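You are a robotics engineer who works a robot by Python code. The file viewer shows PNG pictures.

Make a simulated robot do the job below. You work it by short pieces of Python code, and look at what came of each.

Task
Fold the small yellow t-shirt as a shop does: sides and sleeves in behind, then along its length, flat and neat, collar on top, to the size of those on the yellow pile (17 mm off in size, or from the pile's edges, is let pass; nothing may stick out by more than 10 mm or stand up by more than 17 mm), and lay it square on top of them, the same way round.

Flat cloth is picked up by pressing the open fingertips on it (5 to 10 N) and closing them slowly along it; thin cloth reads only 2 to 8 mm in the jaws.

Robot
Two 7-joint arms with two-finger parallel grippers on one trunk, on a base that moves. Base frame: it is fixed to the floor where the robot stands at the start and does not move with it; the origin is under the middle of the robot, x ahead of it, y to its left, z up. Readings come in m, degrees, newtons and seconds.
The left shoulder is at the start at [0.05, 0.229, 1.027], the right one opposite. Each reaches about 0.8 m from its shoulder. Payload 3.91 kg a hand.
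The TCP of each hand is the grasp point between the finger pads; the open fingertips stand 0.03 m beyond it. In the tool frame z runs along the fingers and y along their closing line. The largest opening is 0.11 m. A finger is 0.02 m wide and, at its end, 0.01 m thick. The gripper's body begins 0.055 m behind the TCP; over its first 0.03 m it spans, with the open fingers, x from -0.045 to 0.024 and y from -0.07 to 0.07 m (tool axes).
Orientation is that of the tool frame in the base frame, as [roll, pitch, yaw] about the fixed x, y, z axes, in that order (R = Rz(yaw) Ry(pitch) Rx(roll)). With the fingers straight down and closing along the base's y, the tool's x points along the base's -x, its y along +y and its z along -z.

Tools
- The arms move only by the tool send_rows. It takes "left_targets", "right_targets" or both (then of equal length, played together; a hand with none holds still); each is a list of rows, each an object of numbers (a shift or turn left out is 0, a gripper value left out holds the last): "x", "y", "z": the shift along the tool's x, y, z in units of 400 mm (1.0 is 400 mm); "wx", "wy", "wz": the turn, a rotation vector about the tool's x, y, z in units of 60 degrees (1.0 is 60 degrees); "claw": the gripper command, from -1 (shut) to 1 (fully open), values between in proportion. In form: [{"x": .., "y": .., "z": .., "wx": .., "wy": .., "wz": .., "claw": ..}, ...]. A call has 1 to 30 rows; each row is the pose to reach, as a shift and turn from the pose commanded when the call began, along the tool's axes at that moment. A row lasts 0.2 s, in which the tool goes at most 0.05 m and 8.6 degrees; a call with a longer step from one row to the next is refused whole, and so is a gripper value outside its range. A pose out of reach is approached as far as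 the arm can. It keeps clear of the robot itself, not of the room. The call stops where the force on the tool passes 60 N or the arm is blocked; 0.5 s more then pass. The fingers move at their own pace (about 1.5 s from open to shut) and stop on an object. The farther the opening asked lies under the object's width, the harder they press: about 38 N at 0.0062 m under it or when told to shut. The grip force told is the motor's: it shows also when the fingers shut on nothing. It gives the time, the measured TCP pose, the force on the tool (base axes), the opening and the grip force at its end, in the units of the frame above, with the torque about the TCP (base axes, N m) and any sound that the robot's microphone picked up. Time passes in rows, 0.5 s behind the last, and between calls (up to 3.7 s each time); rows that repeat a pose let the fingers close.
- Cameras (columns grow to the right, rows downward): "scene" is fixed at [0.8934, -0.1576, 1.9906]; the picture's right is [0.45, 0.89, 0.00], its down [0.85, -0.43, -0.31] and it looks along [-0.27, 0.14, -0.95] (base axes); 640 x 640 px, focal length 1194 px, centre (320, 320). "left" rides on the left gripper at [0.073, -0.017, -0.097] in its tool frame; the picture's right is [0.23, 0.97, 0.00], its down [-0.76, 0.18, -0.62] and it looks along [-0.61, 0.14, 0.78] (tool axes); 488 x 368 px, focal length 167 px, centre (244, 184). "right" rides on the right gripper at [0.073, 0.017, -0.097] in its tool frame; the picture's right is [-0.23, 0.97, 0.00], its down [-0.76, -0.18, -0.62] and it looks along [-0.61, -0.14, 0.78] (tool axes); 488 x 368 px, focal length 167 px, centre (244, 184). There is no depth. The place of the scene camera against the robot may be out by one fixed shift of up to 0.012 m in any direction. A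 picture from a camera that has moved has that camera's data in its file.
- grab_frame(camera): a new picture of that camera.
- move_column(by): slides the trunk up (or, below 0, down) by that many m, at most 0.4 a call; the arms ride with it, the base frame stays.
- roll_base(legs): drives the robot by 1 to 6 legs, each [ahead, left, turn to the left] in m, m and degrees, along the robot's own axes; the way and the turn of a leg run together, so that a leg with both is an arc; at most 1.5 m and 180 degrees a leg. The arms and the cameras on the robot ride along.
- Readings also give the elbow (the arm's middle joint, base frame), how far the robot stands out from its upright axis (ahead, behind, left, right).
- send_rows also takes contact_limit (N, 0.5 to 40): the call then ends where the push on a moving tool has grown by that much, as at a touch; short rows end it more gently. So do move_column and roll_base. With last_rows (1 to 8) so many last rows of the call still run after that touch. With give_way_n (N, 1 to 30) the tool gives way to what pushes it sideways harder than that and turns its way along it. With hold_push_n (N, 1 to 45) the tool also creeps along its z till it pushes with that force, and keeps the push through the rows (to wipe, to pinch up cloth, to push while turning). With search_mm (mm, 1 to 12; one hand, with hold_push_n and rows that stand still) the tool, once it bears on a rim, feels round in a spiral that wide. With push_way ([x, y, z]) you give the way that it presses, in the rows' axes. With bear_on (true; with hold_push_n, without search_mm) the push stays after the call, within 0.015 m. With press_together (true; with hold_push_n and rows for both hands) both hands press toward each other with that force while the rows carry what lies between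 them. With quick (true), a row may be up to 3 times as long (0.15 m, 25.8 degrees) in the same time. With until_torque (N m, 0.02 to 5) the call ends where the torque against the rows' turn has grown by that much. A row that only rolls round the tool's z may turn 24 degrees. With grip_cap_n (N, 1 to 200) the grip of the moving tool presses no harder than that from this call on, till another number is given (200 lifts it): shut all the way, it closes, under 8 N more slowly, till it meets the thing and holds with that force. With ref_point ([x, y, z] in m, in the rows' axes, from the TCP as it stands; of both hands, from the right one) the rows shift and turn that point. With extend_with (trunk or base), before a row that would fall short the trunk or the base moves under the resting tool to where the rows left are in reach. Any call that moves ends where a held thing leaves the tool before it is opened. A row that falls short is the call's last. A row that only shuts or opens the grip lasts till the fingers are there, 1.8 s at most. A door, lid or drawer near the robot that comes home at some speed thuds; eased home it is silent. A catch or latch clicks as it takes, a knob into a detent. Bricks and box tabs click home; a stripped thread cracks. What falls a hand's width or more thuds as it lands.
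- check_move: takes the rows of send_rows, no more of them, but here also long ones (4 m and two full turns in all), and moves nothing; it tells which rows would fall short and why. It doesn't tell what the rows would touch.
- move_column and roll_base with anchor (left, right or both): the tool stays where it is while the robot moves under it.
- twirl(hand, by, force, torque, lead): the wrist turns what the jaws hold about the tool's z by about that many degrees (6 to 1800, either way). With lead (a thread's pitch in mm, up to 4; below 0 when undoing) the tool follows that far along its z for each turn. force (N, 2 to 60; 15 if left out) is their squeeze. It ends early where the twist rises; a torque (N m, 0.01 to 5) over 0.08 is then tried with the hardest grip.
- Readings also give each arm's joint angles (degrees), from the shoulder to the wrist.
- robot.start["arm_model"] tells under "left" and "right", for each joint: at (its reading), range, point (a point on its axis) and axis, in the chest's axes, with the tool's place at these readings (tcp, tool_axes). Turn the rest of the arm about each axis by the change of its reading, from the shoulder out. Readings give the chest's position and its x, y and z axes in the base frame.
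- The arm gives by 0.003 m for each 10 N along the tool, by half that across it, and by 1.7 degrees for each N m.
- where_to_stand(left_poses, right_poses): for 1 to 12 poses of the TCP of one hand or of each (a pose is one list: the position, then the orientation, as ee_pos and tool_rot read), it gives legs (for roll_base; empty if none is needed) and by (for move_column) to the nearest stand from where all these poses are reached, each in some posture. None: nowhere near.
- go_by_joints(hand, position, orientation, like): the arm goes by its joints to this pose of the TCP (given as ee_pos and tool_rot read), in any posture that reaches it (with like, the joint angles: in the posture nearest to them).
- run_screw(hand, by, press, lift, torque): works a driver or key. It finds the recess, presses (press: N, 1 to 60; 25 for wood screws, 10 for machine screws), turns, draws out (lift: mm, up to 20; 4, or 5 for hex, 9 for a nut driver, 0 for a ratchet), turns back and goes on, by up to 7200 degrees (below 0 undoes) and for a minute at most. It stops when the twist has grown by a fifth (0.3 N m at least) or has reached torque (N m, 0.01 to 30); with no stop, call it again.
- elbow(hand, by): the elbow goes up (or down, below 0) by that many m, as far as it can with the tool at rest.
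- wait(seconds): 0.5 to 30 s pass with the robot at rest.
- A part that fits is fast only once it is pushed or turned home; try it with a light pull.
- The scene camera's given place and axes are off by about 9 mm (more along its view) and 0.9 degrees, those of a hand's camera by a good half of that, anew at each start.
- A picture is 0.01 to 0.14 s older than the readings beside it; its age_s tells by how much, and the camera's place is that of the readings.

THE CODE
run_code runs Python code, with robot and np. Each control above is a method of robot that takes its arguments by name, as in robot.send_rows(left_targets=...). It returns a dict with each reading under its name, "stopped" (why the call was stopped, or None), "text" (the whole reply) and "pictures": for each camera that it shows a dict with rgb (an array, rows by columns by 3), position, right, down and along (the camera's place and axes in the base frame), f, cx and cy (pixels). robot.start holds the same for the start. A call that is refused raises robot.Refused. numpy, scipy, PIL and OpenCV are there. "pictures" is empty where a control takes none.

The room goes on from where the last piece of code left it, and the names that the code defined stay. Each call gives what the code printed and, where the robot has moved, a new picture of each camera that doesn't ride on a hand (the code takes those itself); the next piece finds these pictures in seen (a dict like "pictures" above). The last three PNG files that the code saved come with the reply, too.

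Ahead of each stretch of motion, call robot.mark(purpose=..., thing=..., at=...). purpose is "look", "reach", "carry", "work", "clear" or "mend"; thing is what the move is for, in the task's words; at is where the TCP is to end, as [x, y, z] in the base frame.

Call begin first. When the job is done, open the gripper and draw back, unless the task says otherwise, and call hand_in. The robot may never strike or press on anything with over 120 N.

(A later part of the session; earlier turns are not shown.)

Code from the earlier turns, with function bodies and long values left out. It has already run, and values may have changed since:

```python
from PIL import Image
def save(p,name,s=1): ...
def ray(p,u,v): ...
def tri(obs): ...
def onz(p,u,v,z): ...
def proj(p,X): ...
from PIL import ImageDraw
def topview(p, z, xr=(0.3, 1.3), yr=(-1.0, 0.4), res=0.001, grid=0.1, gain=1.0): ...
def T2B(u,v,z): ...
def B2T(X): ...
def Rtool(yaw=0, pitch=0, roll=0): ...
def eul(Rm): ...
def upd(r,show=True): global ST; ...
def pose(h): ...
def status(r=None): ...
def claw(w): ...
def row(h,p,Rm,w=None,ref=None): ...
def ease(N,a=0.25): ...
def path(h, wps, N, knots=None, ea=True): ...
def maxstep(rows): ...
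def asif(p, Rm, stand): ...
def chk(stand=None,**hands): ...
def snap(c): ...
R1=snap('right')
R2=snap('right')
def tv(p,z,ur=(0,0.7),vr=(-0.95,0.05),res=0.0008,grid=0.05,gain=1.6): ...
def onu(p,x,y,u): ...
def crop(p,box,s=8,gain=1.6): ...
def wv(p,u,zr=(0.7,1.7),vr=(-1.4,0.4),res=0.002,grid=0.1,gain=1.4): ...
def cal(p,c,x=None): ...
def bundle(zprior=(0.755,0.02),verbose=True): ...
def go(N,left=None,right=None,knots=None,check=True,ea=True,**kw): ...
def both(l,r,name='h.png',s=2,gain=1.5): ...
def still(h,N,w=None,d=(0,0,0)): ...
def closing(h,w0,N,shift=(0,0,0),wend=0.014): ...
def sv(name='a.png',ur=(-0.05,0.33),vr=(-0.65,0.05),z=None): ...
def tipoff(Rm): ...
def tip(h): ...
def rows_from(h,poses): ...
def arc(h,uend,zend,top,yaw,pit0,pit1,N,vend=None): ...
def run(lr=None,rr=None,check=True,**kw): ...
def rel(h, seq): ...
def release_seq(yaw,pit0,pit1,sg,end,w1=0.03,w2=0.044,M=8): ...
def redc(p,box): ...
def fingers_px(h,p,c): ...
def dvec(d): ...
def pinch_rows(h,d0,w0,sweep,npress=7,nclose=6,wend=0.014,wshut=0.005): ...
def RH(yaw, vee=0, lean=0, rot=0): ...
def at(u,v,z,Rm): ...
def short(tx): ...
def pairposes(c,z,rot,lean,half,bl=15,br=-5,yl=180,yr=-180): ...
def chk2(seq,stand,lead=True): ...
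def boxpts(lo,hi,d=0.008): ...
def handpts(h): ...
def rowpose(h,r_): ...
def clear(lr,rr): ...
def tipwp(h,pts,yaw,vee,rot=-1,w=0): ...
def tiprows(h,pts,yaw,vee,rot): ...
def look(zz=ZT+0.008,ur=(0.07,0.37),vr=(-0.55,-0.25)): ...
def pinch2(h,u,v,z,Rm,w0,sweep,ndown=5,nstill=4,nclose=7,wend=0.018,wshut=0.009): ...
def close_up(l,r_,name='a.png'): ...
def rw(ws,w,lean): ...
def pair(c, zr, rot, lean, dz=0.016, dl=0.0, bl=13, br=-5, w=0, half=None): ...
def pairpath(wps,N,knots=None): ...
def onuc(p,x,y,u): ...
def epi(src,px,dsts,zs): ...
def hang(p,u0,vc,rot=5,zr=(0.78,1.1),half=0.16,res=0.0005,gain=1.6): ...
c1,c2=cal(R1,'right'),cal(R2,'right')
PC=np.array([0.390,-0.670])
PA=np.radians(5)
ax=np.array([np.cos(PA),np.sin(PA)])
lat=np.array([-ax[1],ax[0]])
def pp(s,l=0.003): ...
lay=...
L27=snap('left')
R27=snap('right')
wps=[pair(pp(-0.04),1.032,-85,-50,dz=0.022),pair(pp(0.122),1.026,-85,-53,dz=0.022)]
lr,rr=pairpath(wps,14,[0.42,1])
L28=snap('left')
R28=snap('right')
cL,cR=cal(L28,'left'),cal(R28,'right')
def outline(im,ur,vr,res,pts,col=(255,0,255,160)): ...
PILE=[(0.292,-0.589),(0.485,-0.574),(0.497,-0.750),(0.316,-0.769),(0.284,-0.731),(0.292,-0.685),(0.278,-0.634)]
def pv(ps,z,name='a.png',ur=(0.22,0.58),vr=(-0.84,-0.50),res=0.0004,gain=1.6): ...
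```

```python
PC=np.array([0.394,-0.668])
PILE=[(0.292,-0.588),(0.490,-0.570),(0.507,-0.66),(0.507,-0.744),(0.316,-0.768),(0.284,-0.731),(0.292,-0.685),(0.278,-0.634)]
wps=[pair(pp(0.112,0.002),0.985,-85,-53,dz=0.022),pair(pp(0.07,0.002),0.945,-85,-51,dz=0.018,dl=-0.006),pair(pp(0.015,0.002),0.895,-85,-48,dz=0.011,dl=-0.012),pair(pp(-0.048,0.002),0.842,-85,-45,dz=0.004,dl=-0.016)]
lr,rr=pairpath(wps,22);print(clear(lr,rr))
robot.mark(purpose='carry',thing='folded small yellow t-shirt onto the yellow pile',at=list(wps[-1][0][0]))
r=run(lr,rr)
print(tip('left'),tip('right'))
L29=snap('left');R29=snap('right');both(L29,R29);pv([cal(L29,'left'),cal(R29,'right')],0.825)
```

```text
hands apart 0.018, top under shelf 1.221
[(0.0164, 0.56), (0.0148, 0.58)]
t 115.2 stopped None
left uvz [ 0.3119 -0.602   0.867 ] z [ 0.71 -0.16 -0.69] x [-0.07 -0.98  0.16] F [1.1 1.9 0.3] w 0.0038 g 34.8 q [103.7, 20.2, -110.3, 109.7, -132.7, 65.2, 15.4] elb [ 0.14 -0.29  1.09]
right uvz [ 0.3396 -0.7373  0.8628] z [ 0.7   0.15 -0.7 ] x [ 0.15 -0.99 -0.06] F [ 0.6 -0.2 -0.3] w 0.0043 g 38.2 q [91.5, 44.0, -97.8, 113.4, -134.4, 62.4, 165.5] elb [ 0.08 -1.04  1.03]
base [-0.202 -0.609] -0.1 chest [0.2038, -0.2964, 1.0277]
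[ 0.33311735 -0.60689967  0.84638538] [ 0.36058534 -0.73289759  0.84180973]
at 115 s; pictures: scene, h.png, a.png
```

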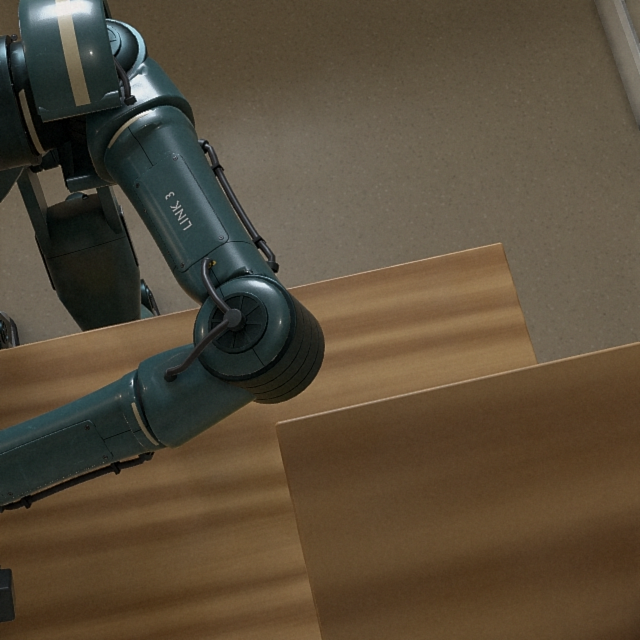

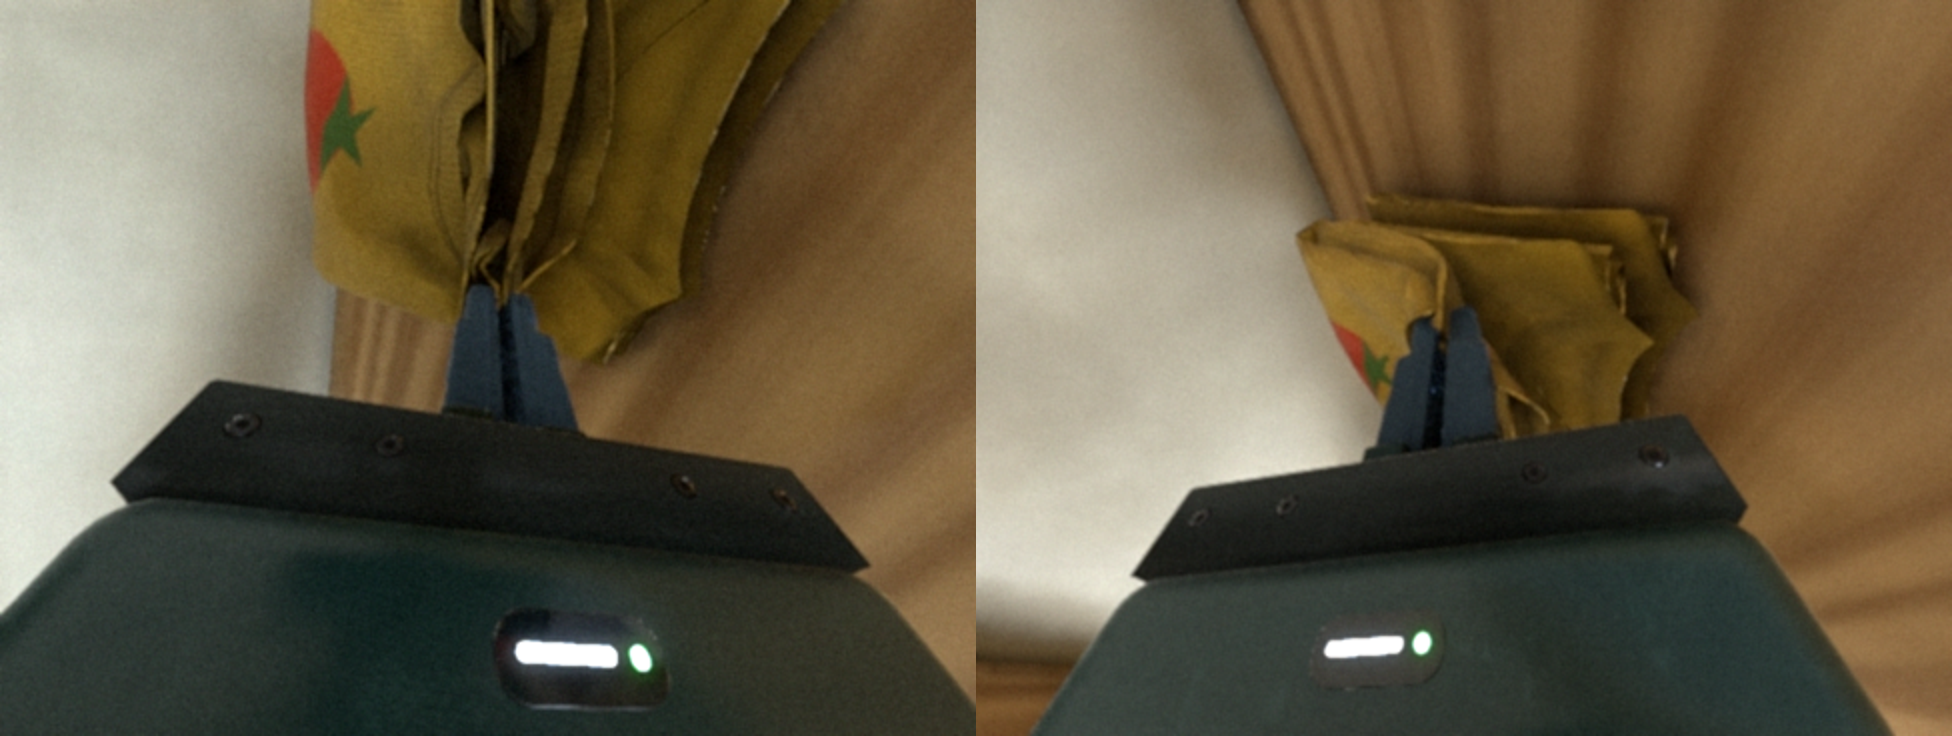

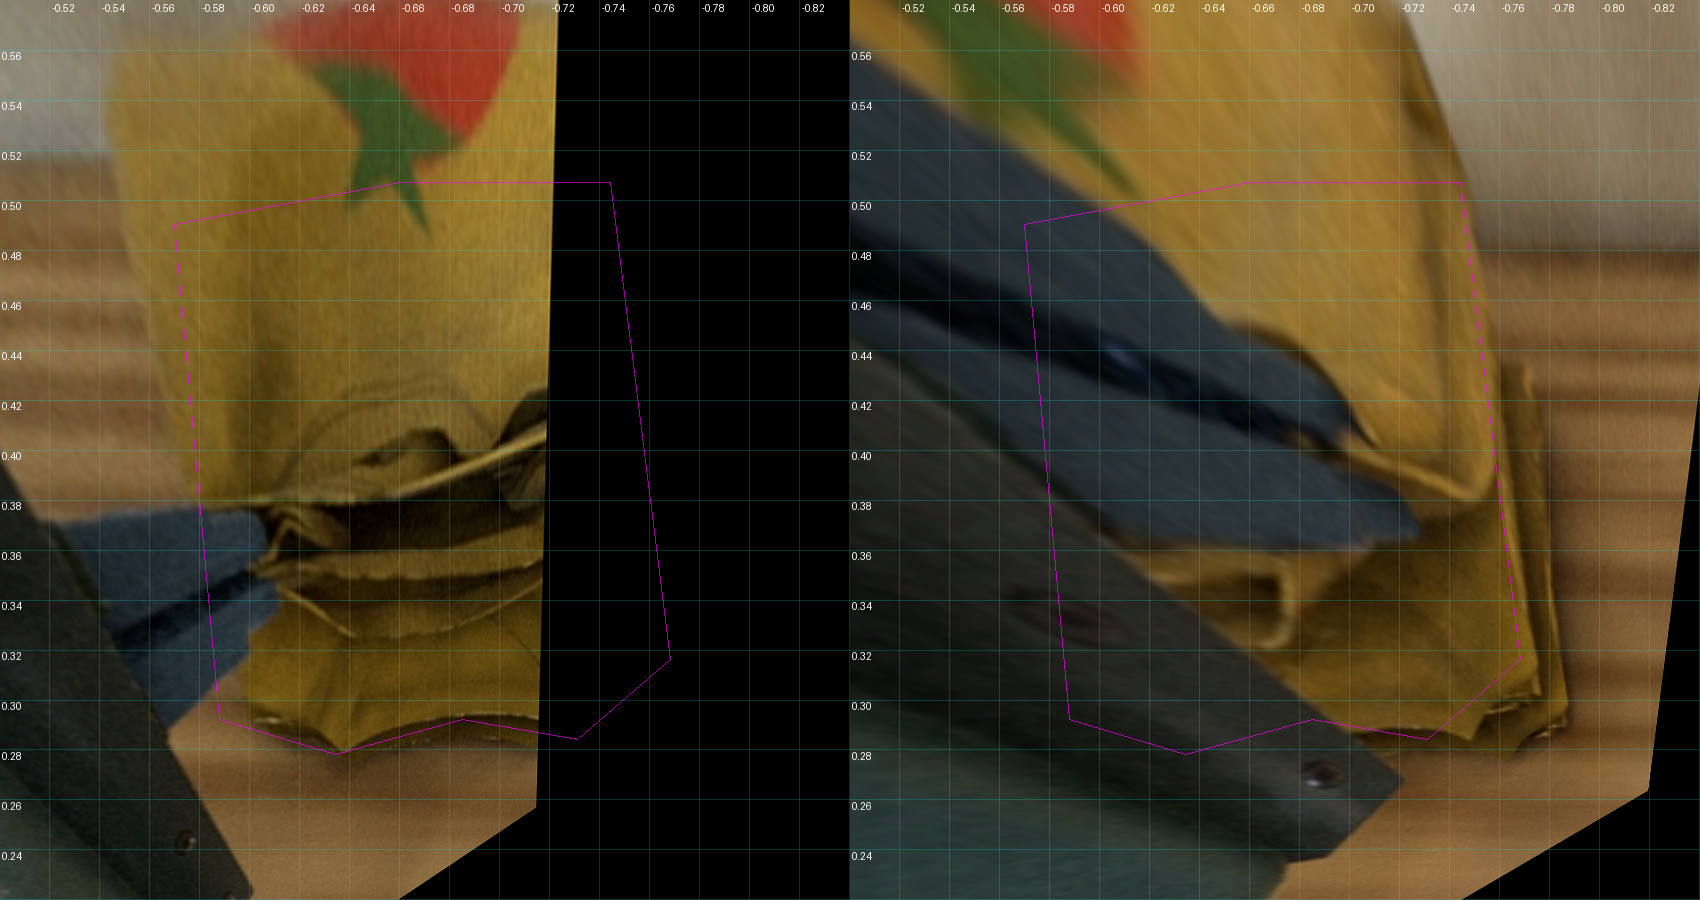

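```python
cL,cR=cal(L29,'left'),cal(R29,'right')
crop(L29,(140,0,360,190),6,1.9).save('a.png');crop(R29,(150,85,370,225),6,1.9).save('b.png')
print(B2T(cL['position']),B2T(cR['position']))
for nm,ob in dict(stem=[(cL,342/2,130/2),(cR,(1378-976)/2,364/2)]).items():
    X,e=tri(ob);print(nm,B2T(X).round(3),e)
for z in(0.82,0.83,0.84,0.85): print(z,'farR',B2T(onz(cR,(1298-976)/2,234/2,z)).round(3),'farL',B2T(onz(cL,320/2,278/2,z)).round(3))
```

```text
[ 0.2560113  -0.65158775  0.96145643] [ 0.26488377 -0.82913664  0.91354028]
stem [ 0.461 -0.654  0.854] [0.0034, 0.0034]
0.82 farR [ 0.586 -0.718  0.82 ] farL [ 0.558 -0.536  0.82 ]
0.83 farR [ 0.552 -0.73   0.83 ] farL [ 0.537 -0.544  0.83 ]
0.84 farR [ 0.517 -0.741  0.84 ] farL [ 0.515 -0.553  0.84 ]
0.85 farR [ 0.483 -0.753  0.85 ] farL [ 0.494 -0.561  0.85 ]
at 115 s; pictures: a.png, b.png
```

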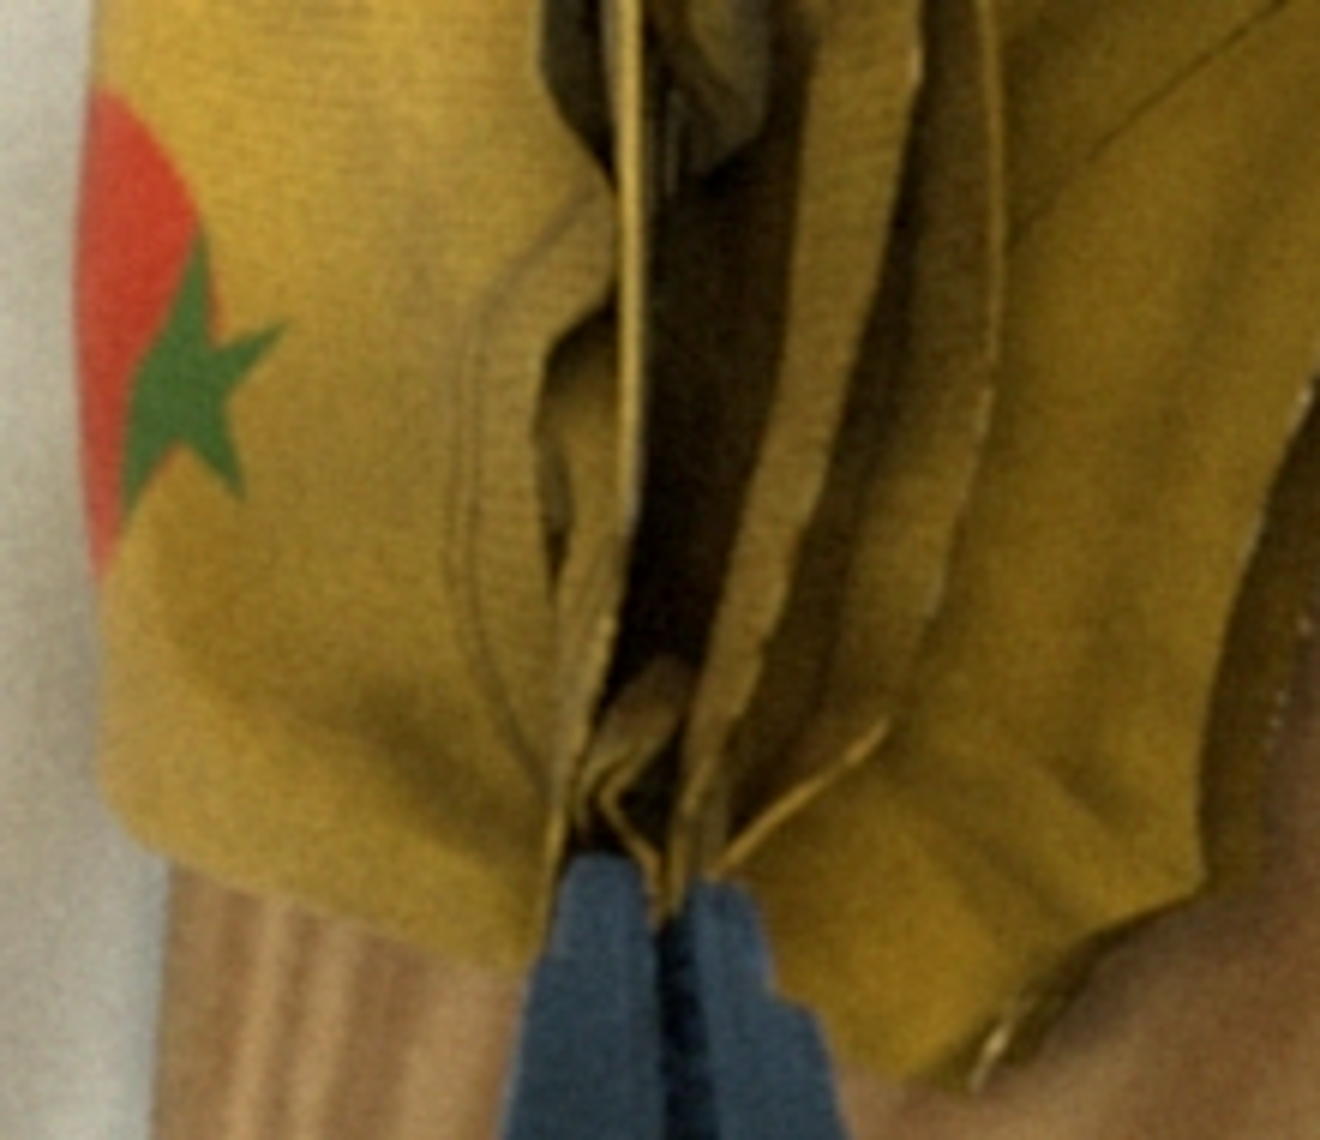

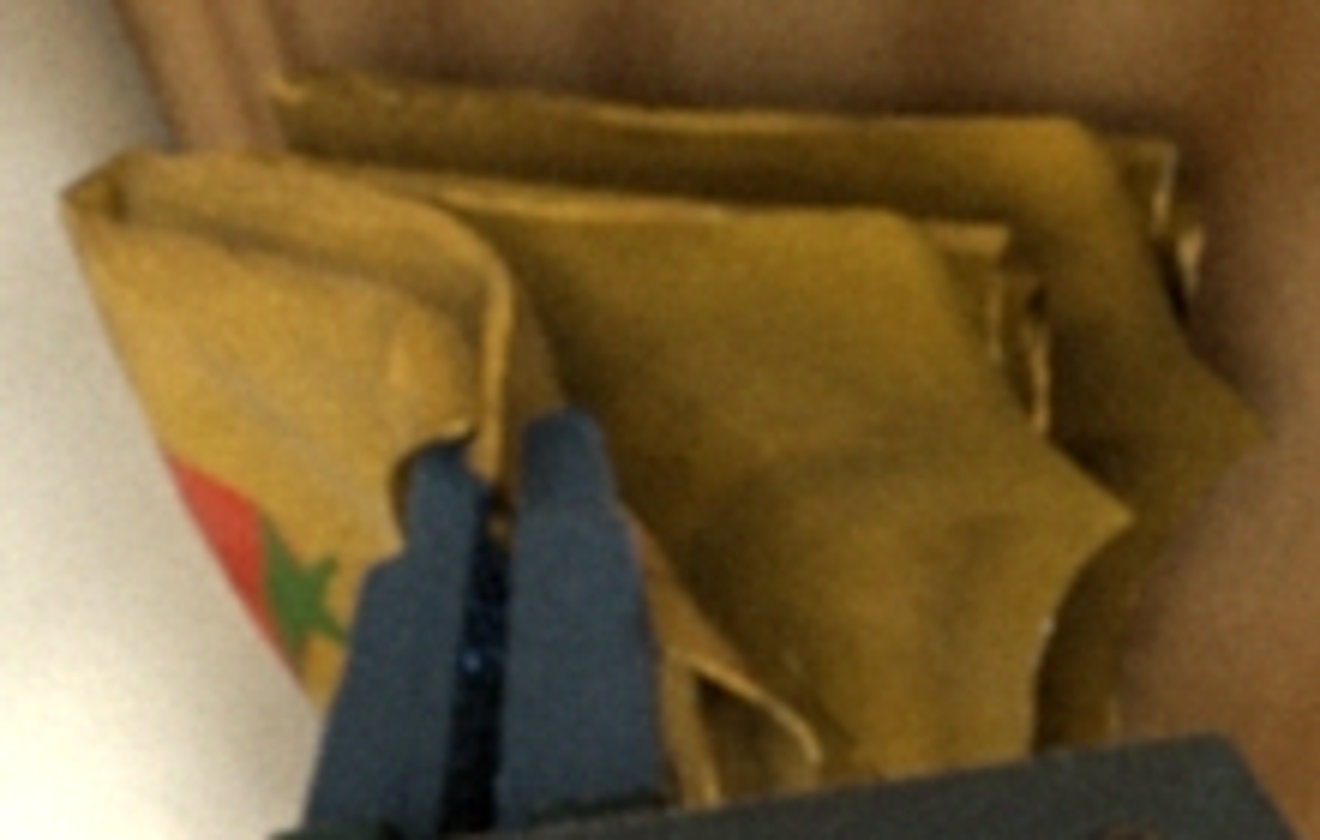

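```python
wps=[pair(pp(-0.068,0.000),0.830,-85,-50,dz=0.002,dl=-0.020)]
lr,rr=pairpath(wps,8);print(clear(lr,rr))
robot.mark(purpose='carry',thing='folded small yellow t-shirt onto the yellow pile',at=list(wps[-1][0][0]))
r=run(lr,rr,contact_limit=5)
print(tip('left'),tip('right'))
L30=snap('left');R30=snap('right');both(L30,R30)
crop(L30,(140,0,360,190),6,1.9).save('a.png');crop(R30,(150,85,370,225),6,1.9).save('b.png')
```

```text
hands apart 0.017, top under shelf 0.895
[(0.0044, 0.73), (0.0038, 0.7)]
t 117.3 stopped None
left uvz [ 0.2888 -0.6053  0.8521] z [ 0.76 -0.16 -0.62] x [-0.09 -0.99  0.15] F [2.3 2.2 3. ] w 0.0042 g 35.6 q [102.0, 18.6, -113.2, 115.2, -142.8, 70.4, 24.2] elb [ 0.14 -0.3   1.08]
right uvz [ 0.3195 -0.7414  0.8503] z [ 0.75  0.15 -0.64] x [ 0.15 -0.99 -0.06] F [ 1.2 -0.2  0.9] w 0.0043 g 38.0 q [78.1, 47.2, -87.4, 119.6, -146.5, 67.2, 165.4] elb [ 0.07 -1.05  0.98]
base [-0.202 -0.609] -0.1 chest [0.2039, -0.2964, 1.0288]
[ 0.31175794 -0.6101491   0.83338755] [ 0.34201024 -0.73694807  0.83096646]
at 118 s; pictures: scene, h.png, a.png, b.png
```

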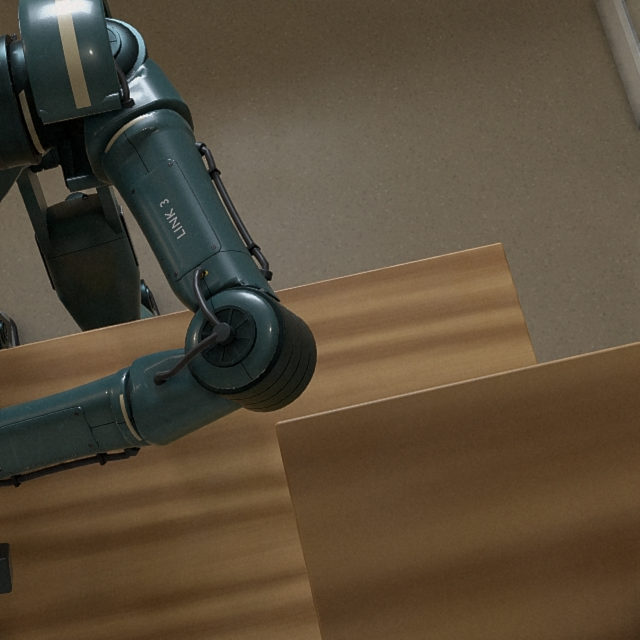

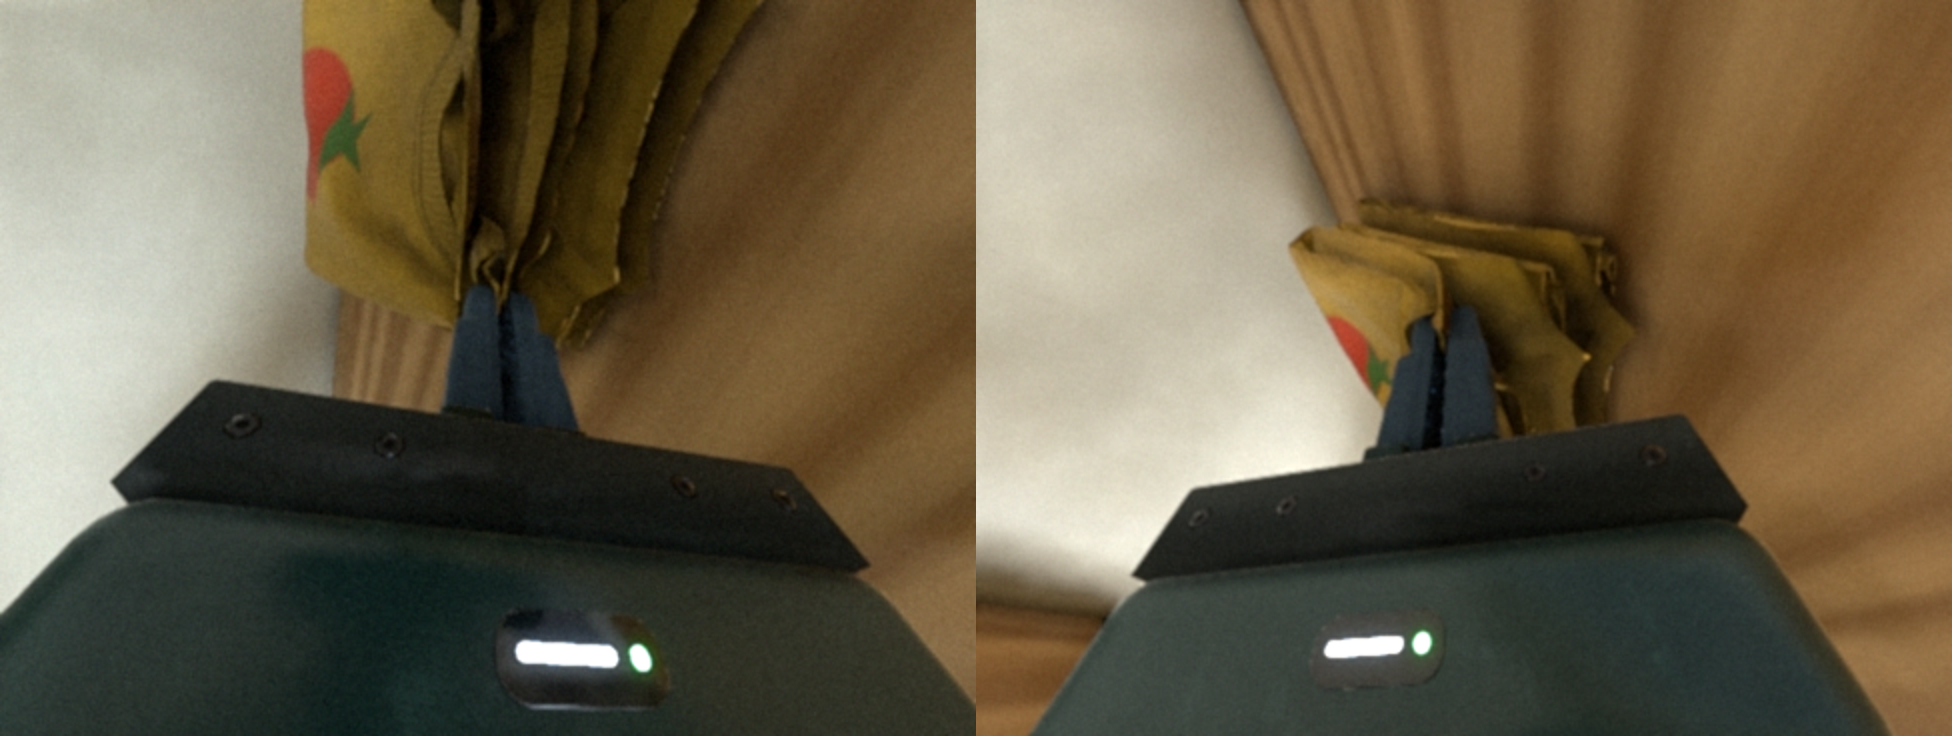

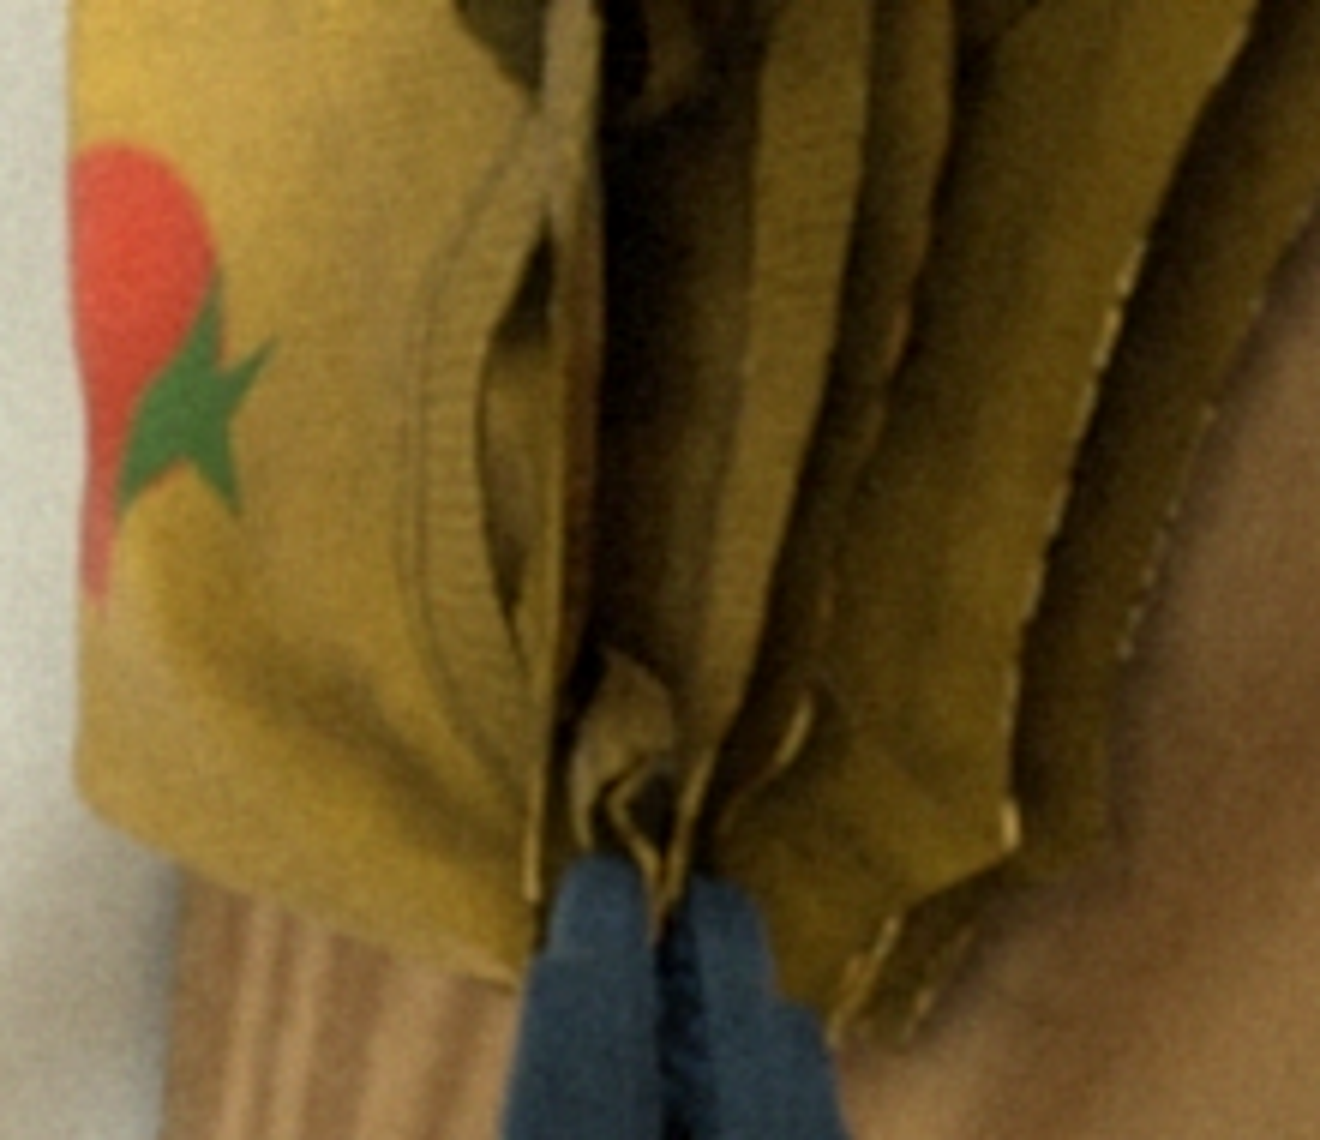

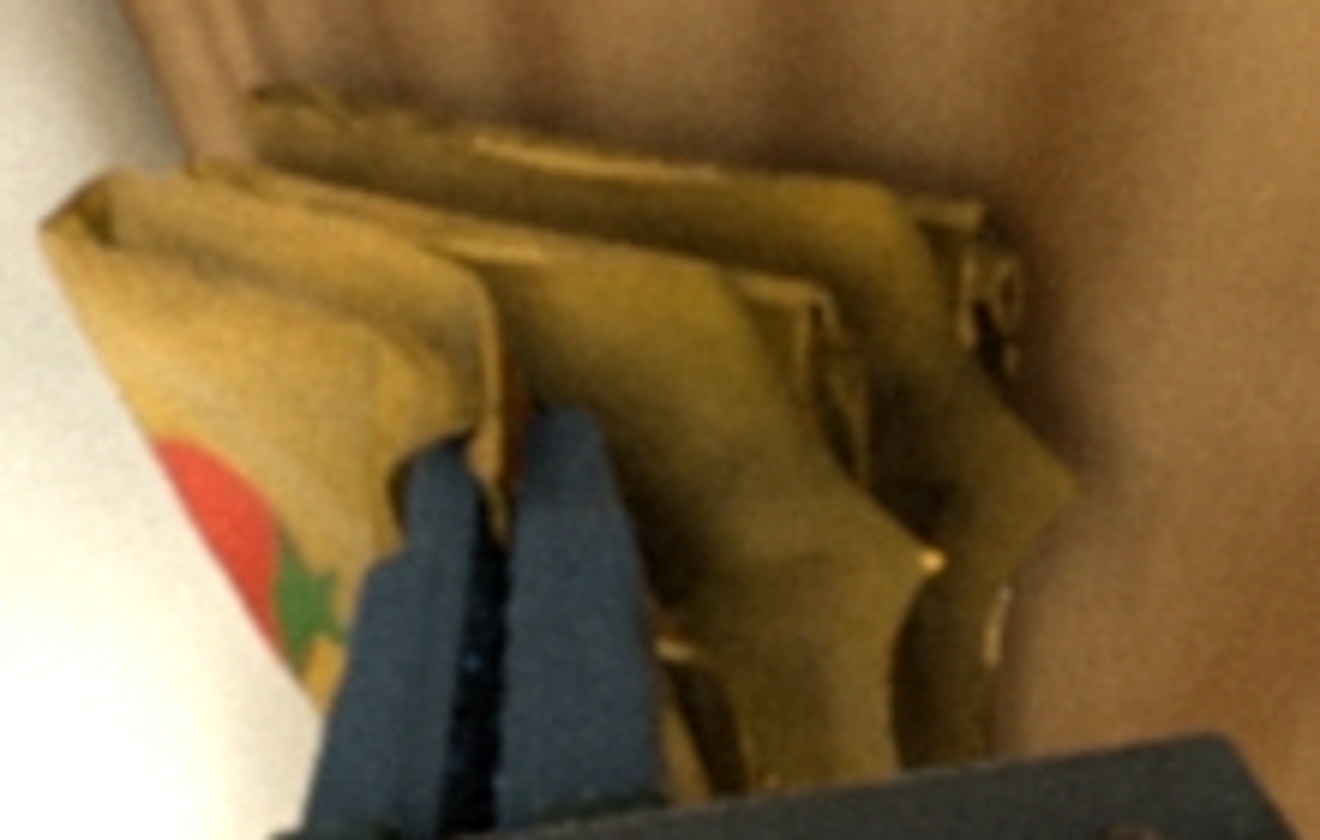

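```python
cL,cR=cal(L30,'left'),cal(R30,'right')
print(B2T(cL['position']),B2T(cR['position']))
for nm,ob in dict(stem=[(cL,140+185/6,425/6),(cR,150+305/6,85+605/6)],stemspike=[(cL,140+278/6,340/6),(cR,150+335/6,85+570/6)],pileNeckR=[(cL,140+1240/6,0),(cR,150+942/6,85+563/6)]).items():
    X,e=tri(ob);print(nm,B2T(X).round(3),e)
for z in(0.82,0.83,0.84,0.85): print(z,'farR',B2T(onz(cR,150+40/6,85+228/6,z)).round(3),'farRlow',B2T(onz(cR,150+108/6,85+172/6,z)).round(3),'farL',B2T(onz(cL,140+80/6,795/6,z)).round(3),'neckL',B2T(onz(cL,140+535/6,895/6,z)).round(3))
print(B2T(onz(cR,150+192/6,85+163/6,0.812)),B2T(onz(cL,140+1015/6,845/6,0.805)))
pv([cL,cR],0.845)
```

```text
[ 0.22481916 -0.65511463  0.94095922] [ 0.24110068 -0.83349147  0.89415047]
stem [ 0.44  -0.652  0.853] [0.0017, 0.0017]
stemspike [ 0.425 -0.669  0.845] [0.0011, 0.0011]
pileNeckR [ 0.297 -0.722  0.803] [0.0056, 0.0056]
0.82 farR [ 0.671 -0.68   0.82 ] farRlow [ 0.536 -0.733  0.82 ] farL [ 0.593 -0.532  0.82 ] neckL [ 0.357 -0.597  0.82 ]
0.83 farR [ 0.613 -0.7    0.83 ] farRlow [ 0.497 -0.746  0.83 ] farL [ 0.562 -0.542  0.83 ] neckL [ 0.346 -0.602  0.83 ]
0.84 farR [ 0.555 -0.721  0.84 ] farRlow [ 0.457 -0.76   0.84 ] farL [ 0.532 -0.553  0.84 ] neckL [ 0.336 -0.607  0.84 ]
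0.85 farR [ 0.497 -0.742  0.85 ] farRlow [ 0.417 -0.774  0.85 ] farL [ 0.502 -0.563  0.85 ] neckL [ 0.325 -0.612  0.85 ]
[ 0.49164839 -0.74183452  0.812     ] [ 0.28389202 -0.63615409  0.805     ]
at 118 s; pictures: a.png
```

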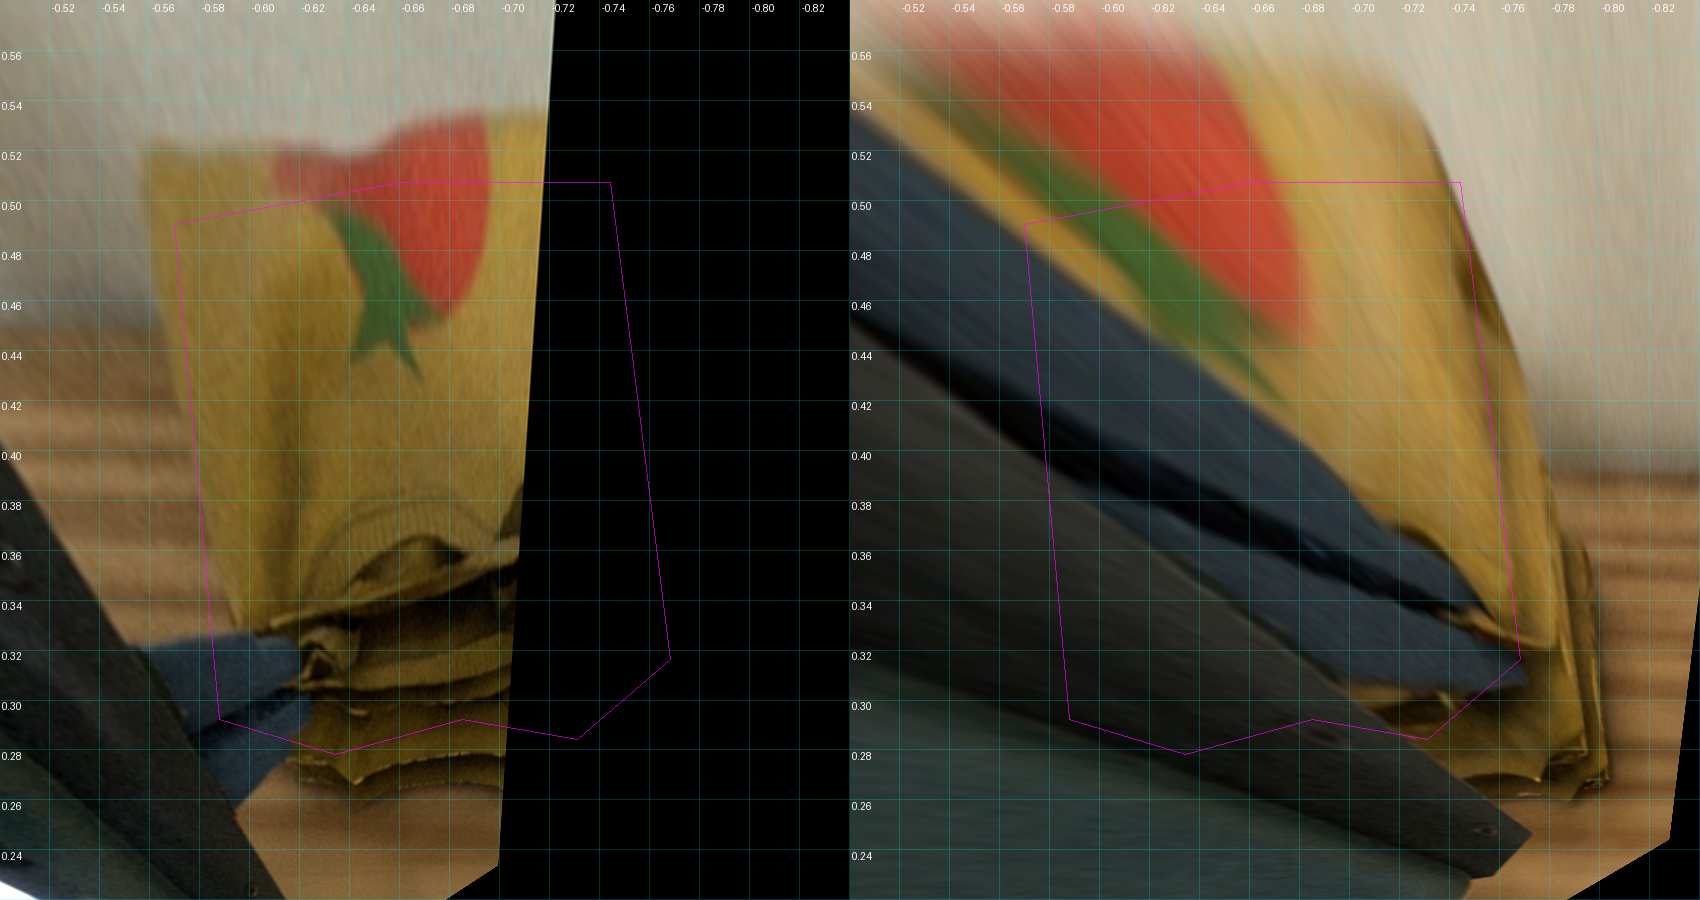

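```python
def LP(u,v,z,lean,w,vee=13,rot=-85): return (*at(u,v,z,RH(180,vee,lean,rot)),w)
def RP(u,v,z,lean,w,vee=-5,rot=-85): return (*at(u,v,z,RH(-180,vee,lean,rot)),w)
seq=[LP(0.313,-0.610,0.838,-50,0.015),LP(0.313,-0.610,0.840,-51,0.018),LP(0.306,-0.6105,0.840,-52,0.018),LP(0.295,-0.611,0.840,-54,0.018),LP(0.283,-0.612,0.842,-56,0.018),LP(0.274,-0.612,0.846,-58,0.024),LP(0.270,-0.612,0.849,-59,0.030)]
lr=rows_from('left',seq);print(clear(lr,still('right',len(lr))))
robot.mark(purpose='mend',thing='left shoulder of the small yellow t-shirt',at=list(seq[-1][0]))
r=run(lr)
print(tip('left'),tip('right'))
L31=snap('left');R31=snap('right');both(L31,R31)
crop(L31,(140,0,360,190),6,1.9).save('a.png');crop(R31,(150,85,370,225),6,1.9).save('b.png')
```

```text
hands apart 0.017, top under shelf 0.864
[(0.0127, 2.0)]
t 120.4 stopped None
left uvz [ 0.2444 -0.6069  0.8626] z [ 0.85 -0.15 -0.5 ] x [-0.11 -0.99  0.11] F [ 0.7  2.2 -0.2] w 0.0304 g 0.1 q [101.6, 15.7, -114.9, 125.0, -152.5, 84.1, 32.2] elb [ 0.15 -0.31  1.08]
right uvz [ 0.3196 -0.7416  0.8502] z [ 0.75  0.15 -0.64] x [ 0.15 -0.99 -0.05] F [ 1.  -0.5  1.1] w 0.0043 g 38.1 q [78.2, 47.2, -87.5, 119.5, -146.4, 67.2, 165.4] elb [ 0.07 -1.05  0.98]
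base [-0.202 -0.609] -0.1 chest [0.204, -0.2964, 1.0288]
[ 0.26987345 -0.61143267  0.84747476] [ 0.34206335 -0.73717557  0.8308646 ]
at 121 s; pictures: scene, h.png, a.png, b.png
```

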